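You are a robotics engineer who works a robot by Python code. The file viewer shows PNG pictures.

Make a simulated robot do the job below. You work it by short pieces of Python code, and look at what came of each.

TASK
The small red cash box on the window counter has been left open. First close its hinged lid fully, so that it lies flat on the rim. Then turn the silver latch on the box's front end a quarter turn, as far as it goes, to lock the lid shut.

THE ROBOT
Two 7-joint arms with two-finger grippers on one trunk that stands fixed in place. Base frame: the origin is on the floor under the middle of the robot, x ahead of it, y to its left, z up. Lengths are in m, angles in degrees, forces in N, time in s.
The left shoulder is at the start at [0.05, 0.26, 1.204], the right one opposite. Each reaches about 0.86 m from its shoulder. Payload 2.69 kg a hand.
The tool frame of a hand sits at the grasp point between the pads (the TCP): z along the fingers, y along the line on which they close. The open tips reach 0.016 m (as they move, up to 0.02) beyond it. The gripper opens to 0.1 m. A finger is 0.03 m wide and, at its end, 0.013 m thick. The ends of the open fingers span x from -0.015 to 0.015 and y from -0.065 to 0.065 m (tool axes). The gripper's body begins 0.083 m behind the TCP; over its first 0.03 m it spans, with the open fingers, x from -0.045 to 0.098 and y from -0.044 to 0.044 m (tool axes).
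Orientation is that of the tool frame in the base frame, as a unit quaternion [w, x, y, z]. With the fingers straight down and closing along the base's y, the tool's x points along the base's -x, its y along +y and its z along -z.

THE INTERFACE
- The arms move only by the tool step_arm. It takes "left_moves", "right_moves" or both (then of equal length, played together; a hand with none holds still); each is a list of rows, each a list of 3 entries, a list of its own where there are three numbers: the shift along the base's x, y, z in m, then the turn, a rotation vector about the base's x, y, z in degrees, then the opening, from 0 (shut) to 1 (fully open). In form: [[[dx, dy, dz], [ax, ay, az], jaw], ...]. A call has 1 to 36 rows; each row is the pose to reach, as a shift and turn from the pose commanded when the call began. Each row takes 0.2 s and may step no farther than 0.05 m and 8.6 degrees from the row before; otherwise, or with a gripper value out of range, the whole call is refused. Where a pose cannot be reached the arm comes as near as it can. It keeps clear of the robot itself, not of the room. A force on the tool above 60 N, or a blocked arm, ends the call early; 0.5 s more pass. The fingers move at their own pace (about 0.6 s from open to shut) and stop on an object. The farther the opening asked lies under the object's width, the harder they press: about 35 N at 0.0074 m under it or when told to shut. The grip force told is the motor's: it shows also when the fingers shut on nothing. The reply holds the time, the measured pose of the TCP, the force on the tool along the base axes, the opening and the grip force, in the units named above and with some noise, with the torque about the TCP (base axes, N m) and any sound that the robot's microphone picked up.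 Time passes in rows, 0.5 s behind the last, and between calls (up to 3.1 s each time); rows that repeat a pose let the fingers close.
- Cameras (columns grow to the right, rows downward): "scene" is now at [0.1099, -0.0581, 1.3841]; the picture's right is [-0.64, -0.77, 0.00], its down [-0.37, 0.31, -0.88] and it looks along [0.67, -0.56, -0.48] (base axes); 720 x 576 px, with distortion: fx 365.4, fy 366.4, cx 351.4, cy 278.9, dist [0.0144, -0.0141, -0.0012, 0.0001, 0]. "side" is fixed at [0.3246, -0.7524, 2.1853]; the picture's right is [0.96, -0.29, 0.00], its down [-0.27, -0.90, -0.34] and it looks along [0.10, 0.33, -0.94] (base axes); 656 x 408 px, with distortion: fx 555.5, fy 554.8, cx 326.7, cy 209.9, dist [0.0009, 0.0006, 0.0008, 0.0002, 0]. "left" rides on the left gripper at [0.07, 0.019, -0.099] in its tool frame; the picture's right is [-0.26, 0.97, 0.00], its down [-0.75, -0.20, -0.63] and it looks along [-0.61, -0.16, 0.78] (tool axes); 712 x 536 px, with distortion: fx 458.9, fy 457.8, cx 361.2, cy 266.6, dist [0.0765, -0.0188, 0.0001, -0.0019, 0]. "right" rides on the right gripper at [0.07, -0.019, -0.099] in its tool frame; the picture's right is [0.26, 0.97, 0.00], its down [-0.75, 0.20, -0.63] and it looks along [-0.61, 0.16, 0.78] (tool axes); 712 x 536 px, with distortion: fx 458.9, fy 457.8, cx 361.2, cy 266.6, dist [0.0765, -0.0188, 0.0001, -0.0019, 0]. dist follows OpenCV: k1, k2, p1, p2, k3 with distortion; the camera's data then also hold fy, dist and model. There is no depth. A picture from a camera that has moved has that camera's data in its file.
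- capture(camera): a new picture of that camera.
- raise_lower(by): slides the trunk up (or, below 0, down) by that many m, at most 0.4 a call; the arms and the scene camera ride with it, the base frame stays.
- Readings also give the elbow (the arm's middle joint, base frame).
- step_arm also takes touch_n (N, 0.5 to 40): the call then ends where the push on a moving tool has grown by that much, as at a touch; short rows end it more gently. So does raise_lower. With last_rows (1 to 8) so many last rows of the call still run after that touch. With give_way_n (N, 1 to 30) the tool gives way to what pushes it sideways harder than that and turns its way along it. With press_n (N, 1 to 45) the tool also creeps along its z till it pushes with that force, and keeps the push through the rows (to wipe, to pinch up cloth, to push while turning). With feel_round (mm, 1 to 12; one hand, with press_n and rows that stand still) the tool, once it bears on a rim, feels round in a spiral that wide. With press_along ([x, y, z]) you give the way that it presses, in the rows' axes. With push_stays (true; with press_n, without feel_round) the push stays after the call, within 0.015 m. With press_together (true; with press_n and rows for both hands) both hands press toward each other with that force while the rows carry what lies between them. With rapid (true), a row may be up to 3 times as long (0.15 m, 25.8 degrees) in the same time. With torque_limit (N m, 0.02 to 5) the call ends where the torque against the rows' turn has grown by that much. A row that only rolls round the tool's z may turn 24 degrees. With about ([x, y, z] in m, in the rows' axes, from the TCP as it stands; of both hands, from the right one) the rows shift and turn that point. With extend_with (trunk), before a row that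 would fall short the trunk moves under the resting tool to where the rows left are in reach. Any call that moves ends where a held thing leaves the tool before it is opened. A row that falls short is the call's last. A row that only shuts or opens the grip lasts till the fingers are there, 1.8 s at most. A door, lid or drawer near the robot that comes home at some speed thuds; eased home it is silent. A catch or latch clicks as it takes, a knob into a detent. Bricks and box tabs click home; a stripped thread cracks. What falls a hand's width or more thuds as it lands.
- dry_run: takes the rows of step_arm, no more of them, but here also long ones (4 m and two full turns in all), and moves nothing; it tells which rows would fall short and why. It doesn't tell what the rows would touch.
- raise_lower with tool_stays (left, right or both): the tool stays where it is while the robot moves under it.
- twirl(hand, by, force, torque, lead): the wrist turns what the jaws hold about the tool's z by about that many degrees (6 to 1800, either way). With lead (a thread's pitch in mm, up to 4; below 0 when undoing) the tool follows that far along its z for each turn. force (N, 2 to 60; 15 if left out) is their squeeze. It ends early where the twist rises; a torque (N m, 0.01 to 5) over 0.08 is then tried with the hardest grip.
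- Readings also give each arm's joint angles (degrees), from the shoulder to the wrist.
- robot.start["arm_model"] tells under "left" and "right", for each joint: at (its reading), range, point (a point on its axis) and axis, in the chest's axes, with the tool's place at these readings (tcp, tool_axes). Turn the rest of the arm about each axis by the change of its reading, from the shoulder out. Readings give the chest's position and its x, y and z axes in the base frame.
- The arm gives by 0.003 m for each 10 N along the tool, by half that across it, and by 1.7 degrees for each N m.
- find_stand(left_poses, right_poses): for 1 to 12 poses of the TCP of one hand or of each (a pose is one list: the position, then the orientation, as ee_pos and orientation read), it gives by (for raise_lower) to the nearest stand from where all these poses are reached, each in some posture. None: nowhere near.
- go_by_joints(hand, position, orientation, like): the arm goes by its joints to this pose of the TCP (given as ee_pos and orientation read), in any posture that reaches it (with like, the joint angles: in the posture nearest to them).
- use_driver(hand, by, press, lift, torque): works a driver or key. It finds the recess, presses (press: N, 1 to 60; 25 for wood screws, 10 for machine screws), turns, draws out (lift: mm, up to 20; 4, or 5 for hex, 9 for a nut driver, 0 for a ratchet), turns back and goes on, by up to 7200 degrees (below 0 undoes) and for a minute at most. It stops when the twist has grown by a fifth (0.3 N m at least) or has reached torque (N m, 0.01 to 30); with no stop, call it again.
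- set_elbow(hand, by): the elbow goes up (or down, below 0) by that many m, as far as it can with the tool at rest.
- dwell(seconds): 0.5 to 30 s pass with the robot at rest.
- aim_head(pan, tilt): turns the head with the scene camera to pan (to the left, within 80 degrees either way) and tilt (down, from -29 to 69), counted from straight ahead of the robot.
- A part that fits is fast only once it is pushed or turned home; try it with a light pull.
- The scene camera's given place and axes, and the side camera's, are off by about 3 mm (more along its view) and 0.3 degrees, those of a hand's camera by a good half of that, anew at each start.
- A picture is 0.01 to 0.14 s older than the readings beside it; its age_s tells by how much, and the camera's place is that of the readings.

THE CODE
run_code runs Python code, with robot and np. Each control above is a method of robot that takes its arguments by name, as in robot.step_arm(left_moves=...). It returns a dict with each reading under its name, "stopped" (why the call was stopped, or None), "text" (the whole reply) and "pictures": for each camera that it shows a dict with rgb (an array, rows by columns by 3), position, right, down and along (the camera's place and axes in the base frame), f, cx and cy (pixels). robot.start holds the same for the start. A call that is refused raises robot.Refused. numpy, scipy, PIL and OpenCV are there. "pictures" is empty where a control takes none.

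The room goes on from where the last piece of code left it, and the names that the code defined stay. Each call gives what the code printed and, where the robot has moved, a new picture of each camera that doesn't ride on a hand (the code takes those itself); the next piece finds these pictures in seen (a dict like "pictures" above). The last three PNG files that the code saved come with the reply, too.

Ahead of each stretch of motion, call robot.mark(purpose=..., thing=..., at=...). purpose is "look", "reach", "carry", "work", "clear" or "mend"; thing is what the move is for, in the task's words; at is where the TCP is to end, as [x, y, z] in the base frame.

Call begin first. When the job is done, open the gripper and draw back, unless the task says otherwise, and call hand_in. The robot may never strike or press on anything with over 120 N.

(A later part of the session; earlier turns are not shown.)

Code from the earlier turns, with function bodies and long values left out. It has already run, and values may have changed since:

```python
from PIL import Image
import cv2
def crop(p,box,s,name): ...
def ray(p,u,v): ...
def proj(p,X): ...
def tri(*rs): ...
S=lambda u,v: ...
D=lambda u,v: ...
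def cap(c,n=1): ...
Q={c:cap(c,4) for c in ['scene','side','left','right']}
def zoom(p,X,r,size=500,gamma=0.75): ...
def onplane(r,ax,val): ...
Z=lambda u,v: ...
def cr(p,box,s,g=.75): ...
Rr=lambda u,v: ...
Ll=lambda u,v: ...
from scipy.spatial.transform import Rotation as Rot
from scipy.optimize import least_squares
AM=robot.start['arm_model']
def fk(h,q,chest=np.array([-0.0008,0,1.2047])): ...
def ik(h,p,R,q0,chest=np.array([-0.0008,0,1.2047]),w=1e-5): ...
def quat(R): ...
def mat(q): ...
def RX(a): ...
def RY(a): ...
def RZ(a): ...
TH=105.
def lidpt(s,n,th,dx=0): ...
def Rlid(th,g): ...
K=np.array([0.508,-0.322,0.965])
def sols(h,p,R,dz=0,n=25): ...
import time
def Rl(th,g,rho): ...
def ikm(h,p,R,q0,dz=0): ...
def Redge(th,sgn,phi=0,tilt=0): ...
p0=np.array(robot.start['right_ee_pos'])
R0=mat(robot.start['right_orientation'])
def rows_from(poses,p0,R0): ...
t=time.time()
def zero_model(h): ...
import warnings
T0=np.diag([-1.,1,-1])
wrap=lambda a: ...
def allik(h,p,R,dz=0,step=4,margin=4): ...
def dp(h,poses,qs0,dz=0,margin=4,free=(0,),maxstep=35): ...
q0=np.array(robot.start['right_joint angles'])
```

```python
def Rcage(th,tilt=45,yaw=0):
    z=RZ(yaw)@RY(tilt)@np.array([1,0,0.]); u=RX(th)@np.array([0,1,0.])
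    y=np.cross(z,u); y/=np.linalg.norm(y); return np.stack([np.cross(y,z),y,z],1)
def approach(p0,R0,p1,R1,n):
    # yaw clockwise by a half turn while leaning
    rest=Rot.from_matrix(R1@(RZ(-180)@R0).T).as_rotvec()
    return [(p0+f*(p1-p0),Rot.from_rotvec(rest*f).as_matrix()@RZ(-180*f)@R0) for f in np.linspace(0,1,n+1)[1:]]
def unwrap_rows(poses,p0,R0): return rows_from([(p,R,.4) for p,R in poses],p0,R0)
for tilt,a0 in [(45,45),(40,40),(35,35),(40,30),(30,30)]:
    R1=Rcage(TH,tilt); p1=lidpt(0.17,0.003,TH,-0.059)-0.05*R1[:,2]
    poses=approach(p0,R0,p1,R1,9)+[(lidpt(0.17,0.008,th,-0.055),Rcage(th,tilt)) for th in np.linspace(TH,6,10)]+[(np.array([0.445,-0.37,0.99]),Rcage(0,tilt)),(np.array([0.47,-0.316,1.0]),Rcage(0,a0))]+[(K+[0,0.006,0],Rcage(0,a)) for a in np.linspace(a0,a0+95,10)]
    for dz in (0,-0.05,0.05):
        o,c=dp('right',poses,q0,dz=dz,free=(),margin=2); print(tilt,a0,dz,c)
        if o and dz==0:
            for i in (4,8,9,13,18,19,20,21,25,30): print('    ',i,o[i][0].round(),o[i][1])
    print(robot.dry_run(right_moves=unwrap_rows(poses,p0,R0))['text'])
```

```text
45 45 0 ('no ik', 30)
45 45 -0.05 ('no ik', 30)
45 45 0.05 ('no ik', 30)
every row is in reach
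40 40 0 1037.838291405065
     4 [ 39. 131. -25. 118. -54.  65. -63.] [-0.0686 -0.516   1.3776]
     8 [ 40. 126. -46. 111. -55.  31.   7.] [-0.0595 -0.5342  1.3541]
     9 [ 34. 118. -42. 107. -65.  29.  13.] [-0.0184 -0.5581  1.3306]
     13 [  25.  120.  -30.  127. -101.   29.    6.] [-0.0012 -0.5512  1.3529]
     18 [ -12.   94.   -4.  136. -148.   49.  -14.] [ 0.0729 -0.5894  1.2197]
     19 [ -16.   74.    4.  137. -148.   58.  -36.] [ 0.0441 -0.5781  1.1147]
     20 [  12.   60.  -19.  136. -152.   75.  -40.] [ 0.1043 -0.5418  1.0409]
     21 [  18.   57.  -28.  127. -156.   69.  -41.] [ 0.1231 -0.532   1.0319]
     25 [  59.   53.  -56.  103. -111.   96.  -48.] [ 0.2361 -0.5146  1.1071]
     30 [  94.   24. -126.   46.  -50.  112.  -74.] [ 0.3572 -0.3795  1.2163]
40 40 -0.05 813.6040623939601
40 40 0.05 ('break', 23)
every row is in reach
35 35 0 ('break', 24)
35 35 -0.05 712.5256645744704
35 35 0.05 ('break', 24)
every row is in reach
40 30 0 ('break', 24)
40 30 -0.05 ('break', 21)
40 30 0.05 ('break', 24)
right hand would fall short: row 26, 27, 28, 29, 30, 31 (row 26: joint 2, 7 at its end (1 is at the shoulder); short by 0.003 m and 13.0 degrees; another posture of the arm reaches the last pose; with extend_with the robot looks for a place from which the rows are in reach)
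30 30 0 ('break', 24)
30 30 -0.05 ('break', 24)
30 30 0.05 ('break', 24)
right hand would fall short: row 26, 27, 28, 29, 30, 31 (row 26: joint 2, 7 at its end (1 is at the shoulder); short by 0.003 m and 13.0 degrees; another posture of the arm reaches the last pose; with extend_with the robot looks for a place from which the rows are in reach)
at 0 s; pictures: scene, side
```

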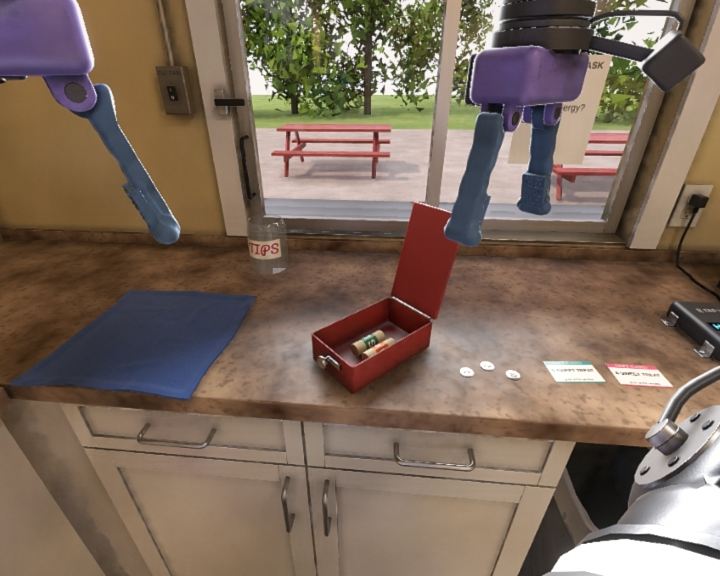

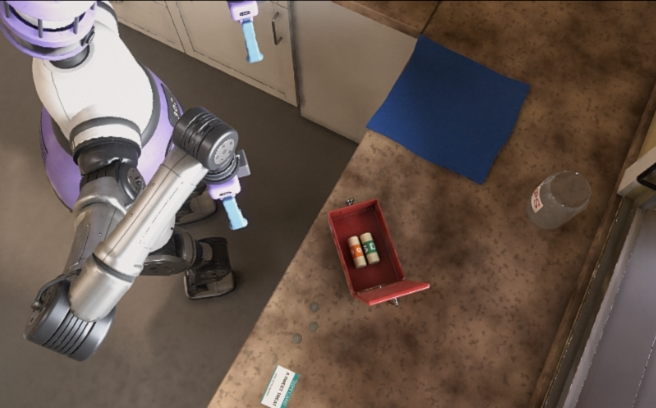

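```python
def ease(n,a=0.2):
    t=np.linspace(0,1,n+1)[1:]; v=1/(1-a)
    return np.where(t<a,v*t*t/(2*a),np.where(t>1-a,1-v*(1-t)**2/(2*a),v*(t-a/2)))
cmd=[p0.copy(),R0.copy()]
def go(poses,dry=False,**kw):
    rows=rows_from(poses,*cmd)
    if dry: return robot.dry_run(right_moves=rows)['text']
    r=robot.step_arm(right_moves=rows,**kw)
    if r['stopped']: cmd[:]=[np.array(r['right_ee_pos']),mat(r['right_orientation'])]
    else: cmd[:]=[np.array(poses[-1][0]),np.array(poses[-1][1])]
    print('\n'.join(l for l in r['text'].split('\n') if not l.startswith('left')))
    print('err',np.array(r['right_ee_pos'])-poses[-1][0],np.degrees(Rot.from_matrix(mat(r['right_orientation'])@poses[-1][1].T).as_rotvec()))
    return r
TILT=40
R1=Rcage(TH,TILT); p1=lidpt(0.17,0.002,TH,-0.059)-0.05*R1[:,2]
rest=Rot.from_matrix(R1@(RZ(-180)@R0).T).as_rotvec()
poses=[(p0+f*(p1-p0),Rot.from_rotvec(rest*f).as_matrix()@RZ(-180*f)@R0,1-0.6*min(1,f*1.3)) for f in ease(29)]
print(p1,go(poses,dry=True))
robot.mark(purpose='reach',thing='hinged lid of the red cash box',at=[float(v) for v in lidpt(0.17,0.002,TH,-0.057)])
r=go(poses); print(list(r['pictures']))
A={c:cap(c,3) for c in ('right','scene','side')}
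cr(A['right'],(0,0,712,536),2,.85).save('a.png')
```

```text
[ 0.4107 -0.5869  1.1798] every row is in reach
Traceback (most recent call last):
  File "code16", line 21, in <module>
    r=go(poses); print(list(r['pictures']))
  File "code16", line 9, in go
    r=robot.step_arm(right_moves=rows,**kw)
Refused: row 7 steps farther than a row can; nothing moved
at 0 s; pictures: scene, side
```

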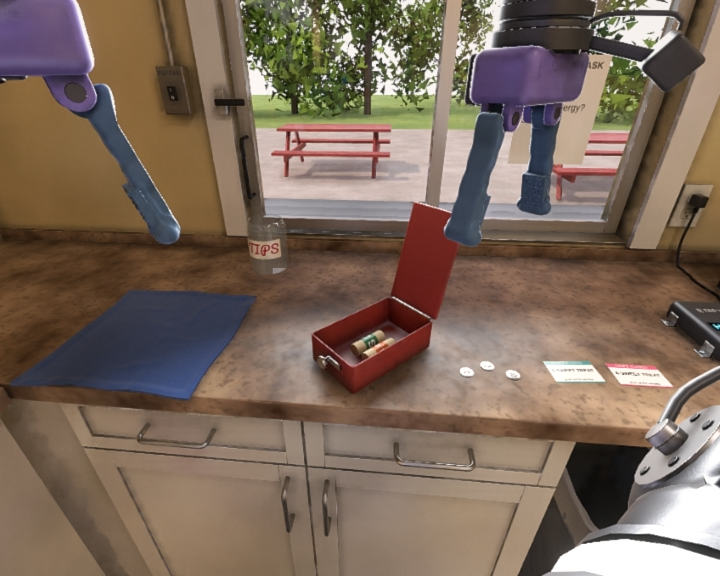

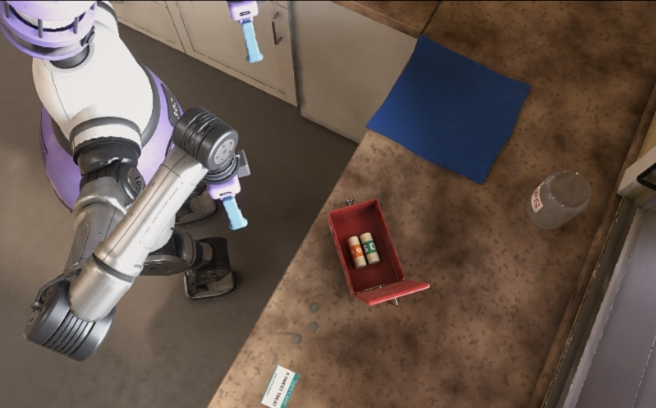

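```python
def steps(poses):
    rows=rows_from(poses,*cmd); a=np.array([[0]*6]+[r[0]+r[1] for r in rows]); d=np.diff(a,axis=0)
    return np.linalg.norm(d[:,:3],axis=1).max(),np.linalg.norm(d[:,3:],axis=1).max()
poses=[(p0+f*(p1-p0),Rot.from_rotvec(rest*f).as_matrix()@RZ(-180*f)@R0,1-0.6*min(1,f*1.3)) for f in ease(32,0.15)]
print(steps(poses),go(poses,dry=True))
r=go(poses); print(list(r['pictures']))
A={c:cap(c,3) for c in ('right','scene','side')}
cr(A['right'],(0,0,712,536),2,.85).save('a.png')
```

```text
(np.float64(0.010672983616176468), np.float64(8.317698114048348)) every row is in reach
time: 6.8
right_ee_pos: [0.4116, -0.587, 1.1806]
right_orientation: [-0.072, 0.895, -0.15, 0.415]
right_ft_force: [-0.1, -1.0, 0.7]
right_torque: [-0.02, 0.01, 0.01]
right_gripper_width: 0.0409
right_finger_force: 0.1
right_joint angles: [38.1, 127.4, -45.4, 111.0, -52.6, 30.3, 5.4]
right_elbow: [-0.0551, -0.5347, 1.361]
right joints allow a turn about the tool's z of: [230.0, -190.0]
trunk travel left (down, up): [-0.262, 0.06]
chest position: [-0.0008, -0.0, 1.2044]
chest axes: [[1.0, 0.0, 0.0], [0.0, 1.0, 0.0], [0.0, 0.0, 1.0]]
head pan, tilt: [-39.7, 28.7]
err [ 0.0009 -0.0001  0.0008] [0.0589 0.2043 0.2782]
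[]
at 7 s; pictures: scene, side, a.png
```

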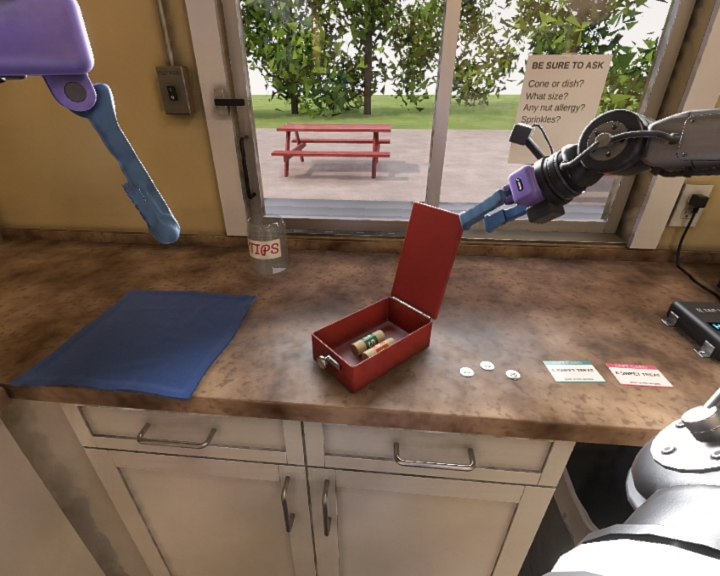

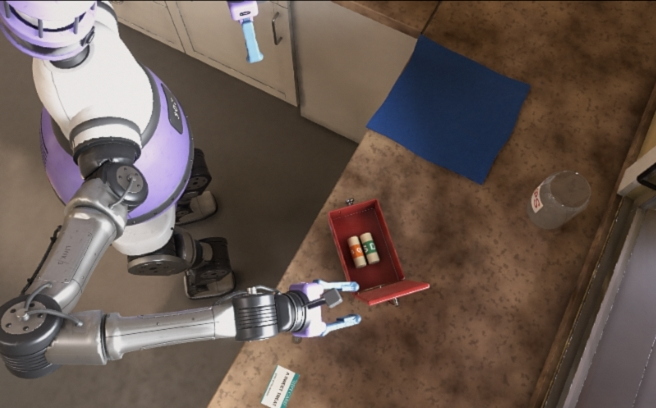

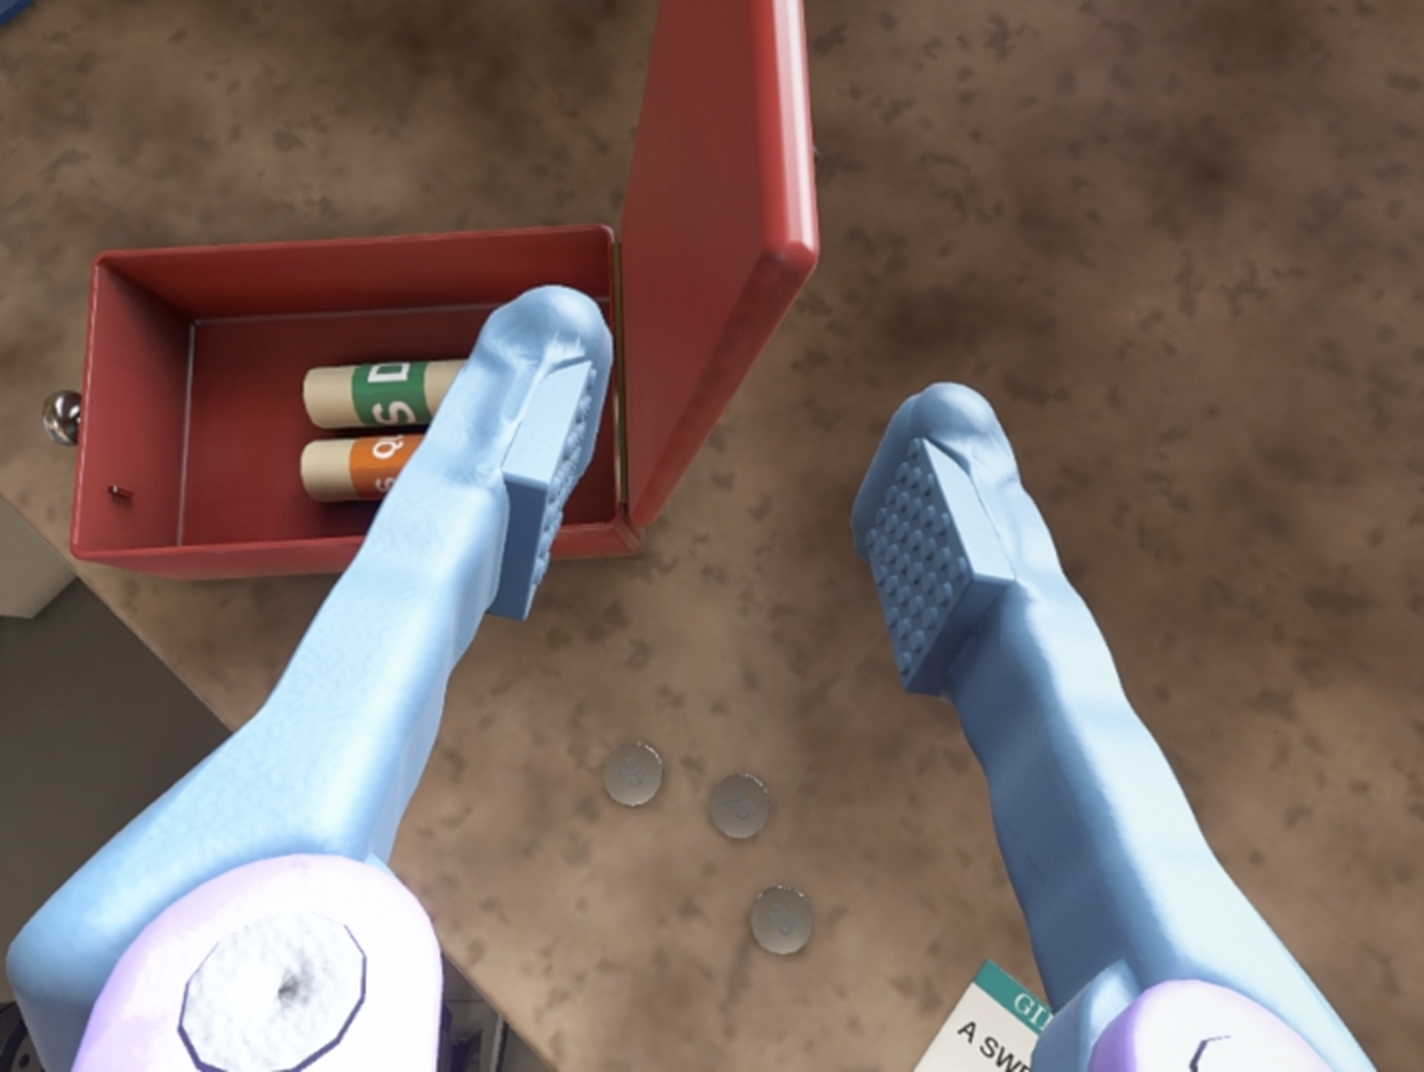

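```python
A2=lambda u,v:ray(A['right'],(u+.5)/2-.5,(v+.5)/2-.5)
print(A['right']['position'])
print('FN',tri(A2(69,560),S(315,890),D(128,223),Rr(1338,342),Ll(493,225)),onplane(A2(69,560),2,.982))
print('FF',tri(A2(93,252),S(108,718),D(470,128),Rr(1255,663)),onplane(A2(93,252),2,.982))
print('BF',tri(A2(612,224),S(497,535),D(662,690),Ll(55,838)),onplane(A2(612,224),2,.982))
print('BN',tri(A2(630,530),S(712,655),D(298,812)),onplane(A2(630,530),2,.982))
print('knob',tri(A2(66,418),S(160,860),D(278,148),Rr(1360,492),Ll(775,402)))
print('knob w',onplane(A2(66,390),2,.965),onplane(A2(64,446),2,.965))
print('hinge',tri(A2(617,244),S(512,537)),tri(A2(624,503),S(703,641)))
print('lid top inner',tri(A2(762,255),Z(240,578),ray(A['scene'],462,216)),onplane(A2(762,255),2,1.177))
print('lid top outer',onplane(A2(820,262),2,1.174))
def overlay(p,box,s,lines,pts=(),g=.8):
    im=np.array(cr(p,box,s,g))
    f=lambda X:((proj(p,np.array(X))+.5-np.array(box[:2]))*s-.5)
    for L in lines:
        cv2.polylines(im,[np.round(f(L)*16).astype(np.int32)],False,(0,255,0),1,cv2.LINE_AA,4)
    for X in pts: cv2.circle(im,tuple(int(v) for v in f([X])[0].round()),3,(255,255,0),-1)
    return Image.fromarray(im)
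def model(th):
    rim=[[.449,-.340,.982],[.567,-.340,.982],[.567,-.539,.982],[.449,-.539,.982],[.449,-.340,.982]]
    return [rim]+[[lidpt(s,n,th,dx) for s,dx in [(0.002,-.059),(.201,-.059),(.201,.059),(0.002,.059),(0.002,-.059)]] for n in (-.002,.008)]
overlay(A['right'],(0,0,440,310),3,model(TH),[K]).save('a.png')
overlay(A['scene'],(300,180,540,400),5,model(TH),[K,cmd[0]]).save('b.png')
```

```text
[ 0.383  -0.5922  1.2992]
FN (array([ 0.4499, -0.3413,  0.9799]), [0.0036217874269276968, 0.0017568599821964634, 0.003113405820917906, 0.001965638370541987, 0.0015735958894810451]) [ 0.4479 -0.3472  0.982 ]
FF (array([ 0.5681, -0.3407,  0.9781]), [0.0028033439884389173, 0.0031885867428288975, 0.0031432218145799025, 0.0029780250031931064]) [ 0.5652 -0.3473  0.982 ]
BF (array([ 0.5674, -0.5392,  0.9799]), [0.0024796500177189673, 0.002053465076273579, 0.002602411023842232, 0.0023788222269600988]) [ 0.5648 -0.5418  0.982 ]
BN (array([ 0.448, -0.542,  0.981]), [0.0027222575044481725, 0.0032491935680113923, 0.002526653000697257]) [ 0.4472 -0.5448  0.982 ]
knob (array([ 0.5088, -0.3227,  0.9624]), [0.0029121802807104474, 0.0015501756031117578, 0.0017266602751296657, 0.0023049726853403394, 0.0010565958971587778])
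knob w [ 0.5181 -0.3276  0.965 ] [ 0.4957 -0.3286  0.965 ]
hinge (array([ 0.5582, -0.5428,  0.9814]), [0.0011464565475722962, 0.001146456547572292]) (array([ 0.4571, -0.543 ,  0.9832]), [0.0003281949936496685, 0.00032819499364967596])
lid top inner (array([ 0.4507, -0.5925,  1.1745]), [0.003026305439940591, 0.0006253273075248452, 0.0030725958434403705]) [ 0.4467 -0.5941  1.177 ]
lid top outer [ 0.4465 -0.6025  1.174 ]
at 7 s; pictures: a.png, b.png
```

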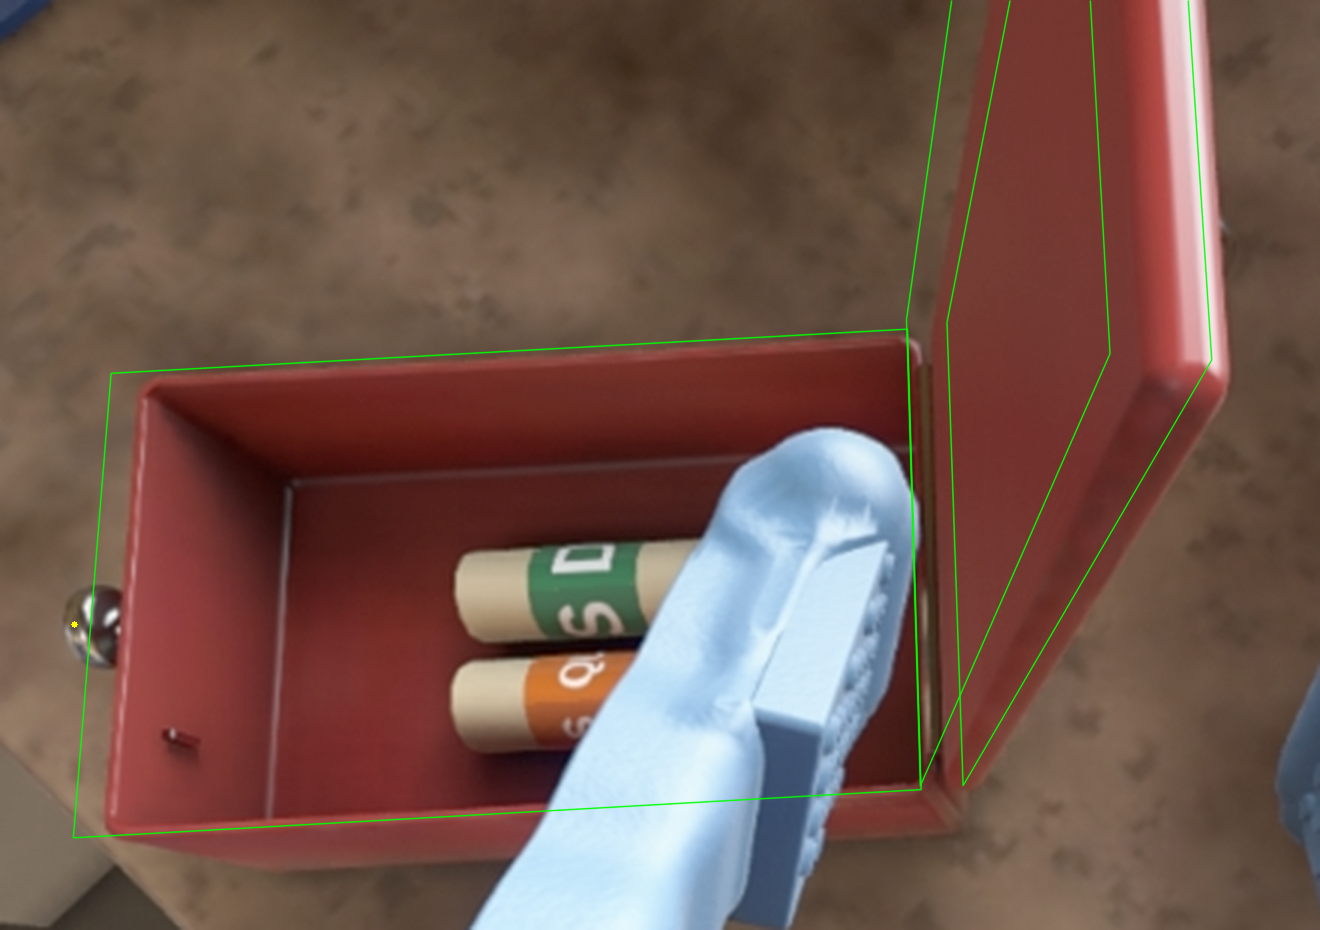

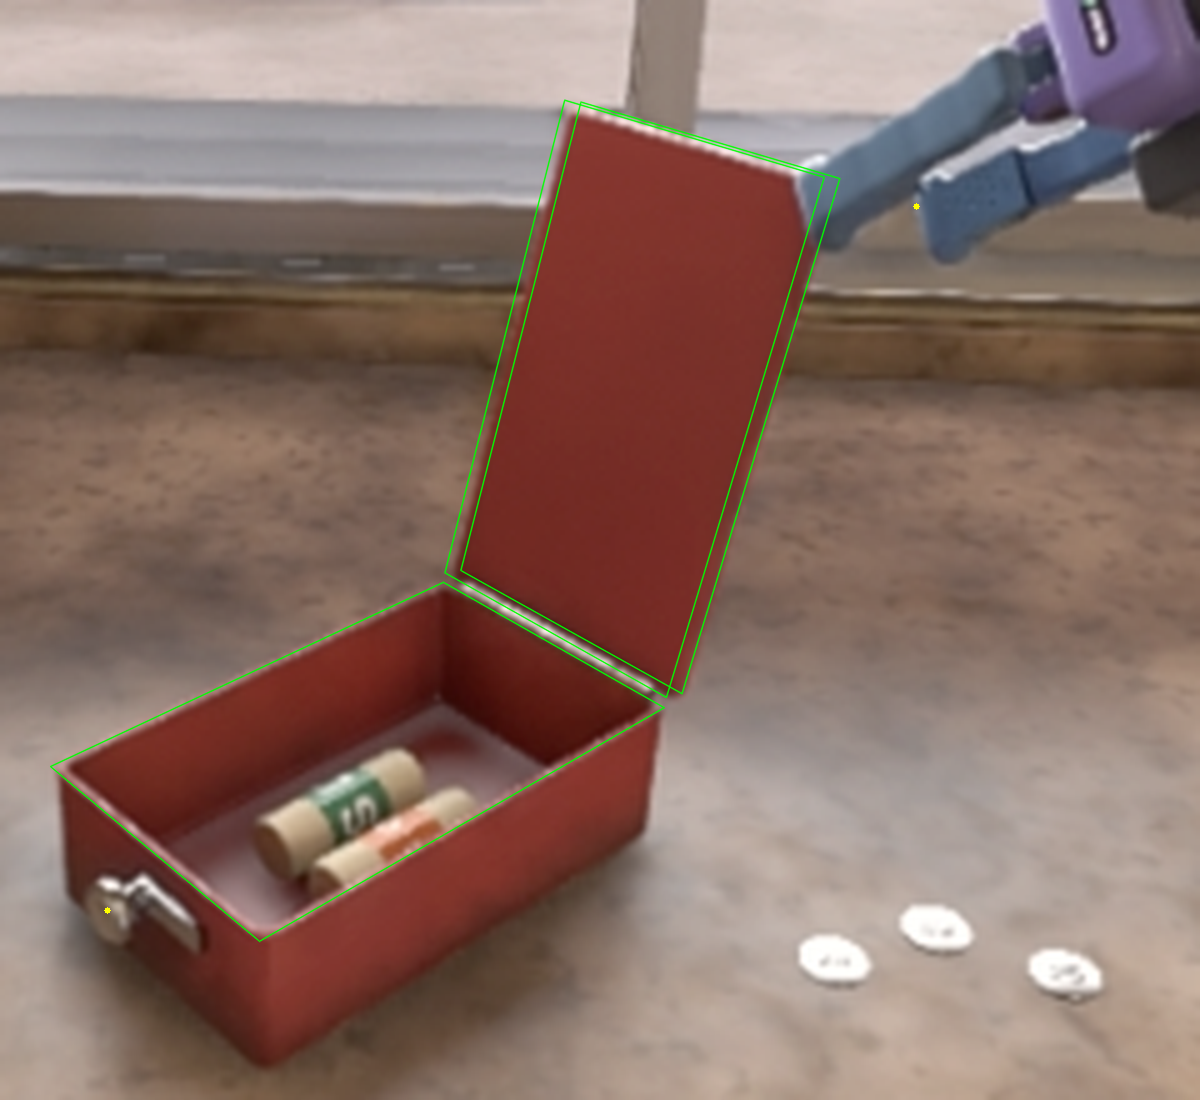

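```python
from scipy.ndimage import map_coordinates, gaussian_filter1d
# params: xc,yfront,ztop,halfw,len,zbottom,yaw,th,lidthick,lidlen
bp0=np.array([.5075,-.342,.980,.059,.198,.923,0,105.,.008,.198])
def edge(bp,name):
    xc,yf,zt,hw,L,zb,yaw,th,lt,ll=bp; Rz=RZ(yaw); o=np.array([xc,yf,0])
    B=lambda x,y,z:o+Rz@np.array([x*hw,-y*L,zt if z else zb])
    Lp=lambda x,s,n:o+Rz@(np.array([0,-L-.002,zt])+RX(th)@np.array([x*hw,.002+s*ll,n*lt]))
    k=name[0]; a=[{'-':-1,'+':1,'0':0,'1':1}[c] for c in name[1:4]]; b=[{'-':-1,'+':1,'0':0,'1':1}[c] for c in name[4:7]]
    F=B if k=='B' else Lp
    return F(*a),F(*b)
views={'scene':(A['scene'],'scene'),'side':(Q['side'],'side'),'left':(Q['left'],'left'),'r0':(Q['right'],'right'),'r1':(A['right'],'right')}
E={'scene':[('B+01+11',.1,.9),('B-00-10',.1,.9),('B-00+00',.1,.5),('B+00+01',.25,.75),('B-10-11',.25,.75),('L+00+10',.1,.9),('L-01-11',.1,.75)],
   'side':[('B+01+11',.1,.9),('B-01-11',.1,.9),('B-01+01',.1,.3),('B-01+01',.65,.9),('L+00+10',.3,.9)],
   'left':[('B+01+11',.25,.9),('B-00-10',.1,.7),('B-00+00',.1,.5)],
   'r0':[('B+01+11',.1,.6),('B-00-10',.1,.6),('B-01+01',.65,.9),('L-01-11',.3,.7),('L+00+10',.45,.8)],
   'r1':[('B+01+11',.1,.9),('B-00-10',.1,.25),('B-00-10',.8,.92),('B-01+01',.08,.35),('B-01+01',.6,.9),('L-01-11',.1,.9),('L+00+10',.1,.5),('L-11+11',.08,.15)]}
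def findedges(p,a,b,t0,t1,n=8,w=9):
    im=p['rgb'].astype(float); red=(im[...,0]-im[...,1])/(im[...,0]+im[...,1]+20); out=[]
    for t in np.linspace(t0,t1,n):
        X=a+t*(b-a); u=proj(p,np.array([X,X+.01*(b-a)])); d=u[1]-u[0]; d/=np.linalg.norm(d); nn=np.array([-d[1],d[0]])
        s=np.arange(-w,w,.1); pr=np.mean([map_coordinates(red,(u[0]+k*d+s[:,None]*nn)[:,::-1].T,order=1,mode='nearest') for k in (-1,0,1)],0)
        g=np.abs(gaussian_filter1d(pr,8,order=1)); i=g.argmax()
        if 5<i<len(s)-5 and g[i]>.003: out.append(u[0]+s[i]*nn)
    return out
obsE=[(v,nm,findedges(views[v][0],*edge(bp0,nm),t0,t1,w=9 if v=='r1' else 4)) for v in E for nm,t0,t1 in E[v]]
out=Image.new('RGB',(1500,1000))
for i,(v,box) in enumerate([('scene',(450,345,530,398)),('side',(275,298,350,348)),('r0',(80,0,190,73))]):
    im=cr(views[v][0],box,9 if i<2 else 6); out.paste(im,(750*(i%2),500*(i//2)))
out.save('a.png'); print([(v,n,len(o)) for v,n,o in obsE])
```

```text
[('scene', 'B+01+11', 8), ('scene', 'B-00-10', 8), ('scene', 'B-00+00', 8), ('scene', 'B+00+01', 8), ('scene', 'B-10-11', 8), ('scene', 'L+00+10', 8), ('scene', 'L-01-11', 8), ('side', 'B+01+11', 8), ('side', 'B-01-11', 8), ('side', 'B-01+01', 8), ('side', 'B-01+01', 8), ('side', 'L+00+10', 8), ('left', 'B+01+11', 7), ('left', 'B-00-10', 8), ('left', 'B-00+00', 8), ('r0', 'B+01+11', 8), ('r0', 'B-00-10', 8), ('r0', 'B-01+01', 8), ('r0', 'L-01-11', 1), ('r0', 'L+00+10', 8), ('r1', 'B+01+11', 8), ('r1', 'B-00-10', 7), ('r1', 'B-00-10', 8), ('r1', 'B-01+01', 8), ('r1', 'B-01+01', 8), ('r1', 'L-01-11', 8), ('r1', 'L+00+10', 8), ('r1', 'L-11+11', 8)]
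at 7 s; pictures: a.png
```

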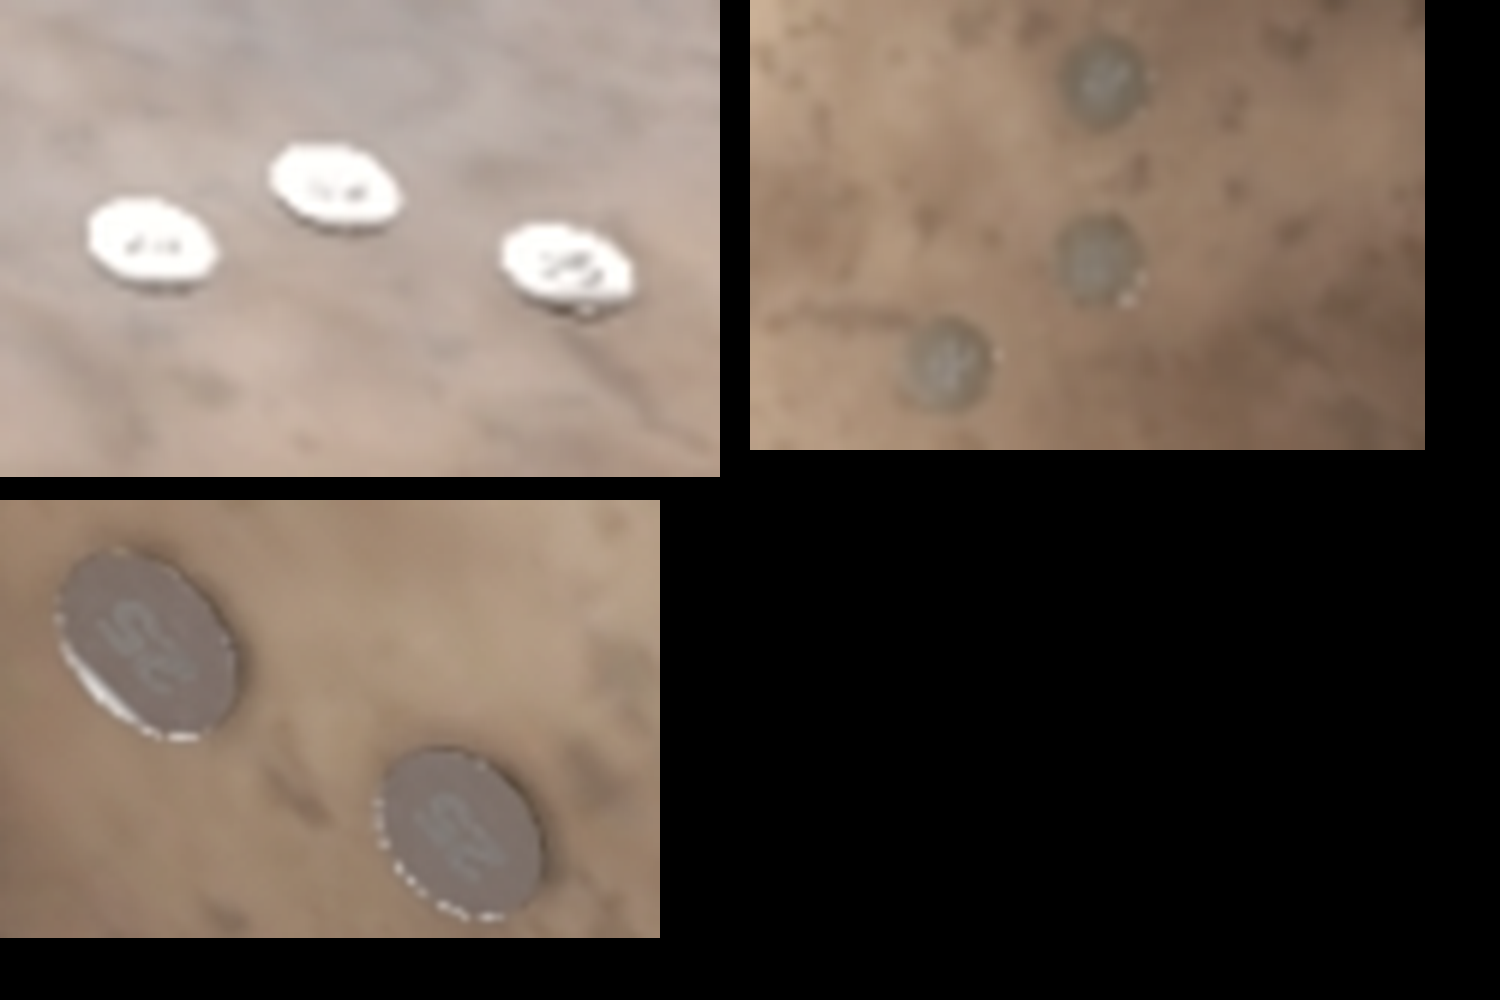

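```python
px=lambda u,v,x0,y0,s:np.array([x0+(u+.5)/s-.5,y0+(v+.5)/s-.5])
obsP={'c1':[('scene',px(152,240,450,345,9)),('side',px(1104-750,80,275,298,9)),('r0',px(461,333,80,0,6)),('r1',px(633,774,0,0,2))],
'c2':[('scene',px(336,184,450,345,9)),('side',px(1099-750,260,275,298,9)),('r0',px(148,144,80,0,6)),('r1',px(739,806,0,0,2))],
'c3':[('scene',px(567,264,450,345,9)),('side',px(946-750,364,275,298,9)),('r1',px(782,920,0,0,2))],
'knob':[('scene',px(222,305,303,337,12)),('side',px(335,247,322,180,12)),('left',px(448,365,118,180,12)),('r0',px(385,372,308,222,12)),('r1',px(98,627,0,0,3))]}
def adj(p,d):
    p=dict(p); M=np.stack([p['right'],p['down'],p['along']],1)
    p['position']=p['position']+M@d[:3]; M=M@Rot.from_rotvec(np.radians(d[3:])).as_matrix()
    p['right'],p['down'],p['along']=M.T; return p
sig={'scene':[.002,.002,.004,.25,.25,.25],'side':[.002,.002,.004,.25,.25,.25],'left':[.0013,.0013,.002,.16,.16,.16],'right':[.0013,.0013,.002,.16,.16,.16]}
sv=np.array([.0005]*3+[.06]*3)
def bundle():
    vs=list(views); cs=list(sig); ps=list(obsP)
    X0=np.concatenate([tri(*[ray(views[v][0],*uv) for v,uv in obsP[k]])[0] for k in ps])
    def un(x):
        dc=x[10:34].reshape(4,6); dv=x[34:34+6*len(vs)].reshape(-1,6)
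        return x[:10],{v:adj(views[v][0],dc[cs.index(views[v][1])]*sig[views[v][1]]+dv[i]*sv) for i,v in enumerate(vs)},dict(zip(ps,x[34+6*len(vs):].reshape(-1,3))),{c:dc[i]*sig[c] for i,c in enumerate(cs)}
    def f(x,show=False):
        bp,V,Xs,_=un(x); r=[x[10:34+6*len(vs)]]
        for v,nm,o in obsE:
            if len(o)<4: continue
            a,b=edge(bp,nm); n=np.cross(a-V[v]['position'],b-V[v]['position']); n/=np.linalg.norm(n)
            e=np.array([ray(V[v],*uv)[1]@n*V[v]['f'] for uv in o])
            if show: print(v,nm,e.round(1))
            e=e/1.2; r.append(e/(1+e*e)**.25)
        for k in ps:
            for v,uv in obsP[k]:
                e=proj(V[v],Xs[k])[0]-uv; r.append(e/.5)
                if show: print(k,v,e.round(1))
        return np.concatenate(r)
    s=least_squares(f,np.r_[bp0,np.zeros(24+6*len(vs)),X0],x_scale='jac'); f(s.x,True)
    print('sd',np.sqrt(np.diag(np.linalg.pinv(s.jac.T@s.jac)))[:10])
    return un(s.x)
bp,V,Xs,dC=bundle(); print(bp,Xs,dC)
```

```text
scene B+01+11 [0.6 0.6 0.7 0.7 0.7 0.7 0.9 0.7]
scene B-00-10 [-0.5 -0.6 -0.2 -0.5 -0.4 -0.  -0.3 -0.1]
scene B-00+00 [-0.2 -0.1 -0.1 -0.2 -0.2 -0.2  0.  -0.1]
scene B+00+01 [0.1 0.1 0.1 0.2 0.2 0.2 0.2 0. ]
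scene B-10-11 [-1.3 -1.4 -1.3 -1.2 -1.2 -1.3 -1.1 -1. ]
scene L+00+10 [0.3 0.4 0.2 0.2 0.2 0.1 0.3 0.5]
scene L-01-11 [-0.2  0.  -0.  -0.5 -0.1 -0.2  0.2 -0.4]
side B+01+11 [ 0.3  0.1  0.1  0.1 -0.7  0.   0.1 -0.3]
side B-01-11 [ 1.7  1.5  2.1 -1.  -1.   2.4 -0.8 -0.5]
side B-01+01 [ 0.1 -0.3 -0.4 -0.8 -0.9 -1.1 -1.1  0.4]
side B-01+01 [-0.1 -0.3 -0.5 -0.5 -0.5 -0.5 -0.3  0.3]
side L+00+10 [ 0.2  0.3  0.2  0.3  0.3  0.3  0.2 -0.3]
left B+01+11 [0.1 0.1 0.3 0.3 0.3 0.4 0.4]
left B-00-10 [-0.3 -0.4  0.  -0.1 -0.  -0.1 -0.4  0.1]
left B-00+00 [-0.1  0.1 -0.3 -0.2 -0.4 -0.2 -0.1  0. ]
r0 B+01+11 [0.5 0.6 0.3 0.4 0.5 0.5 0.6 0.5]
r0 B-00-10 [-0.1 -0.4 -0.2 -0.3 -0.2 -0.2 -0.2 -0.2]
r0 B-01+01 [3.7 3.4 2.4 1.5 1.6 1.3 1.3 1. ]
r0 L+00+10 [-0.3 -0.3 -0.4 -0.4 -0.4 -0.4 -0.3  2.9]
r1 B+01+11 [-1.6 -1.3 -1.5 -1.6 -1.4 -1.5 -1.4 -1.8]
r1 B-00-10 [1.2 1.2 0.1 0.6 1.  1.  0.8]
r1 B-00-10 [ 6.  -7.1 -0.5 -0.2  1.1  1.2  1.3 -0. ]
r1 B-01+01 [-0.1 -0.1 -0.2 -0.1 -0.  -0.2 -0.2 -0.3]
r1 B-01+01 [-0.2 -0.1  0.  -0.  -0.2 -0.  -0.1 -0.1]
r1 L-01-11 [ 0.1  0.2  0.1  0.1 -0.   0.1 -0.1 -0.1]
r1 L+00+10 [ 0.3  0.3  0.3  0.1  0.2  0.1 -0.  -0. ]
r1 L-11+11 [-0.1 -0.   0.  -0.   0.   0.   0.  -0. ]
c1 scene [-0.3  0.3]
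c1 side [-0.1 -0. ]
c1 r0 [-0.4 -0.1]
c1 r1 [-0.2 -0.1]
c2 scene [-0.4  0.1]
c2 side [-0.3 -0.3]
c2 r0 [-0.2 -0.1]
c2 r1 [ 0.1 -0. ]
c3 scene [-0.2  0. ]
c3 side [ 0.3 -0.1]
c3 r1 [0.1 0.1]
knob scene [ 0.4 -0. ]
knob side [-0.2 -0.1]
knob left [ 0.1 -0.2]
knob r0 [-0.   0.1]
knob r1 [ 0.  -0.2]
sd [0.0012 0.0008 0.002  0.0004 0.0009 0.0023 0.2315 0.2533 0.0006 0.0022]
[  0.5079  -0.3428   0.9808   0.0581   0.1974   0.9204  -0.0002 105.0717
   0.0074   0.1943] {'c1': array([ 0.3602, -0.532 ,  0.9216]), 'c2': array([ 0.3461, -0.5741,  0.9219]), 'c3': array([ 0.3038, -0.5884,  0.9223]), 'knob': array([ 0.5089, -0.3229,  0.9622])} {'scene': array([ 0.0003,  0.0007,  0.0018, -0.0304, -0.0413,  0.2476]), 'side': array([ 0.0001,  0.0003,  0.0033, -0.1282,  0.0224,  0.0851]), 'left': array([ 0.0001, -0.0003, -0.0007,  0.0384, -0.0149, -0.0305]), 'right': array([-0.0015, -0.0001, -0.0013,  0.0089, -0.0656, -0.0085])}
at 7 s; pictures: none, as the robot has not moved
```

```python
H=np.array([0.508,-0.5422,0.9806]); HW=0.0585; LT=0.008; K=np.array([0.5085,-0.3229,0.9622])
Rt=mat(r['right_orientation']); pt=np.array(r['right_ee_pos'])
def tray(u,v,m=1):
    o,d=ray(V['r1'],*px(u,v,0,0,2)); M=np.array([1,m,1]); return M*(Rt.T@(o-pt)),M*(Rt.T@d)
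print('pad front',tri(tray(590,360,-1),tray(920,438))); print('pad heel',tri(tray(547,483,-1),tray(972,577)),tri(tray(526,618,-1),tray(908,692))); print('tip ball',tri(tray(555,340,-1),tray(948,425)))
def finger_pts(w,side):
    # side=-1: inner (lower) finger, +1: outer; spheres (centre, radius)
    c=[([x,side*(w/2+.0065),.013],.0065) for x in (-.009,0,.009)]
    c+=[([x,side*w/2,z],0) for x in (-.01,.01) for z in np.linspace(-.018,.009,28)]
    return np.array([a for a,b in c]),np.array([b for a,b in c])
def gap(p,R,w,side,th):
    c,rad=finger_pts(w,side); X=(p+c@R.T-H)@RX(th)
    d=np.abs(X-[0,.1,LT/2])-[HW,.098,LT/2]
    return (np.linalg.norm(np.maximum(d,0),axis=1)+np.minimum(d.max(1),0)-rad).min()
print(Rcage(0,TILT))
SG=0.165
def cage(th,w):
    R=Rcage(th,TILT); e=lidpt(SG,0,th,-HW)      # lid's inner near edge rests on the lower pad
    return e-R@np.array([0,-w/2+.002,.001]),R
for th in np.linspace(TH,5,11):
    for w in np.arange(.008,.05,.001):
        p,R=cage(th,w)
        if gap(p,R,w,1,th)>.002 and ((p+R@[0,w/2+.0065,.013]-H)@RX(th))[2]>LT: break
    print(round(th),round(w,3),p,round(gap(p,R,w,-1,th),4),'tip',p+R@[0,-w/2-.0065,.013])
```

```text
pad front (array([0.0121, 0.0222, 0.0045]), [0.0001126595832225906, 0.00011265958322259227])
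pad heel (array([ 0.0116,  0.0238, -0.0221]), [0.000338681359480227, 0.0003386813594802259]) (array([-0.0068,  0.0233, -0.0235]), [0.0002780933434642453, 0.00027809334346425187])
tip ball (array([0.0119, 0.027 , 0.0088]), [0.00044412014957553154, 0.00044412014957553625])
[[ 0.      0.6428  0.766 ]
 [ 1.     -0.      0.    ]
 [ 0.      0.766  -0.6428]]
105 0.012 [ 0.4479 -0.5887  1.1396] -0.0014 tip [ 0.4605 -0.5769  1.1344]
95 0.012 [ 0.4484 -0.5606  1.1453] 0.0009 tip [ 0.4593 -0.5481  1.138 ]
85 0.014 [ 0.4491 -0.5328  1.146 ] 0.002 tip [ 0.4581 -0.5194  1.1365]
75 0.016 [ 0.45   -0.5052  1.1421] 0.002 tip [ 0.4569 -0.4915  1.1301]
65 0.019 [ 0.4512 -0.4789  1.1338] 0.002 tip [ 0.4559 -0.4652  1.119 ]
55 0.022 [ 0.4526 -0.4542  1.1211] 0.002 tip [ 0.455  -0.4413  1.1037]
45 0.024 [ 0.4538 -0.4316  1.104 ] 0.002 tip [ 0.4544 -0.4204  1.0844]
35 0.026 [ 0.455  -0.4122  1.0833] 0.002 tip [ 0.4539 -0.403   1.0618]
25 0.027 [ 0.4557 -0.3965  1.0593] 0.002 tip [ 0.4535 -0.3898  1.0365]
15 0.028 [ 0.4563 -0.3852  1.033 ] 0.002 tip [ 0.4533 -0.3811  1.0092]
5 0.028 [ 0.4564 -0.3786  1.0048] 0.002 tip [ 0.4532 -0.3773  0.9808]
at 7 s; pictures: none, as the robot has not moved
```

```python
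wf=lambda th:np.interp(th,[0,30,50,70,88,105],[.034,.034,.030,.023,.016,.015])
def cage(th):
    R=Rcage(th,TILT); e=lidpt(SG,0,th,-HW); w=wf(th)
    c=np.interp(th,[0,70,90,105],[0,.001,.003,.0055]); ze=np.interp(th,[10,45],[-.005,-.008])
    return e-R@np.array([0,-w/2+c,ze]),R,w
for th in (105,95,85,70,50,30,20,10):
    p,R,w=cage(th); print(th,p,round(gap(p,R,w,-1,th),4),round(gap(p,R,w,1,th),4),p+R@[0,-w/2-.0065,.012])
pg,Rg,wg=cage(TH)
pin=[(cmd[0]+f*(pg-cmd[0]),Rg,j) for f,j in zip(ease(7,.3),[.36,.32,.28,.24,.20,.16,.16])]
sw=[]; j=.16
for th in TH+(10-TH)*ease(26,.25):
    p,R,w=cage(th); want=wf(th-6)*10
    if want>j+.01: j=min(.34,j+.036)
    sw.append((p,R,j))
print([round(s[2],3) for s in sw]); t=go(pin+sw,dry=True); print(t)
assert t=='every row is in reach'
r=go(pin)
B=cap('right'); cr(B,(0,0,712,536),1,.85).save('a.png')
assert not r['stopped'] and np.linalg.norm(r['right_ft_force'])<4
robot.mark(purpose='work',thing='hinged lid of the red cash box',at=[0.447,-0.378,1.006])
r=go(sw)
C={c:cap(c,3) for c in ('right','scene','left')}
cr(C['right'],(0,0,712,536),2,.85).save('b.png'); cr(C['left'],(0,60,260,320),4).save('c.png')
```

```text
105 [ 0.4552 -0.5868  1.1343] 0.0005 0.0017 [ 0.4674 -0.5736  1.1302]
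95 [ 0.4553 -0.5605  1.1395] 0.0022 0.0038 [ 0.4656 -0.5463  1.133 ]
85 [ 0.4561 -0.5339  1.1404] 0.0025 0.005 [ 0.4642 -0.5189  1.1313]
70 [ 0.4585 -0.4953  1.134 ] 0.0011 0.0068 [ 0.4628 -0.479   1.1203]
50 [ 0.4624 -0.4458  1.1099] 0.0008 0.0062 [ 0.4614 -0.4313  1.0901]
30 [ 0.4644 -0.406   1.0704] 0.0004 0.0052 [ 0.4598 -0.3965  1.0462]
20 [ 0.4643 -0.3916  1.0456] 0.0003 0.0045 [ 0.459  -0.3853  1.0205]
10 [ 0.4641 -0.382   1.0188] 0.0002 0.0046 [ 0.4583 -0.3788  0.9933]
[0.16, 0.16, 0.16, 0.16, 0.16, 0.16, 0.196, 0.232, 0.232, 0.268, 0.268, 0.268, 0.304, 0.304, 0.34, 0.34, 0.34, 0.34, 0.34, 0.34, 0.34, 0.34, 0.34, 0.34, 0.34, 0.34]
every row is in reach
time: 8.5
right_ee_pos: [0.4558, -0.5858, 1.1336]
right_orientation: [-0.075, 0.894, -0.152, 0.416]
right_ft_force: [-0.3, 0.5, -0.6]
right_torque: [0.0, -0.03, 0.01]
right_gripper_width: 0.016
right_finger_force: 0.5
right_joint angles: [26.8, 120.8, -41.0, 107.6, -58.1, 23.3, 9.7]
right_elbow: [-0.0077, -0.5493, 1.3536]
right joints allow a turn about the tool's z of: [260.0, -190.0]
trunk travel left (down, up): [-0.262, 0.06]
chest position: [-0.0009, -0.0, 1.2045]
chest axes: [[1.0, 0.0, 0.0], [0.0, 1.0, 0.0], [0.0, 0.0, 1.0]]
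head pan, tilt: [-39.7, 28.7]
err [ 0.0006  0.001  -0.0007] [0.4521 0.0183 0.1912]
time: 13.9
right_ee_pos: [0.464, -0.3825, 1.0195]
right_orientation: [0.279, 0.682, 0.595, 0.32]
right_ft_force: [-1.2, 0.7, -2.0]
right_torque: [0.0, 0.0, -0.02]
right_gripper_width: 0.0339
right_finger_force: 0.9
right_joint angles: [-15.5, 108.5, -5.0, 134.2, -151.3, 39.9, 4.5]
right_elbow: [0.0935, -0.5713, 1.2981]
right joints allow a turn about the tool's z of: [270.0, -200.0]
trunk travel left (down, up): [-0.262, 0.06]
chest position: [-0.0009, -0.0002, 1.2048]
chest axes: [[1.0, 0.0, 0.0002], [0.0, 1.0, 0.0002], [-0.0002, -0.0002, 1.0]]
head pan, tilt: [-39.7, 28.7]
err [-0.0001 -0.0005  0.0007] [ 0.0925 -0.2605 -0.059 ]
at 14 s; pictures: scene, side, a.png, b.png, c.png
```

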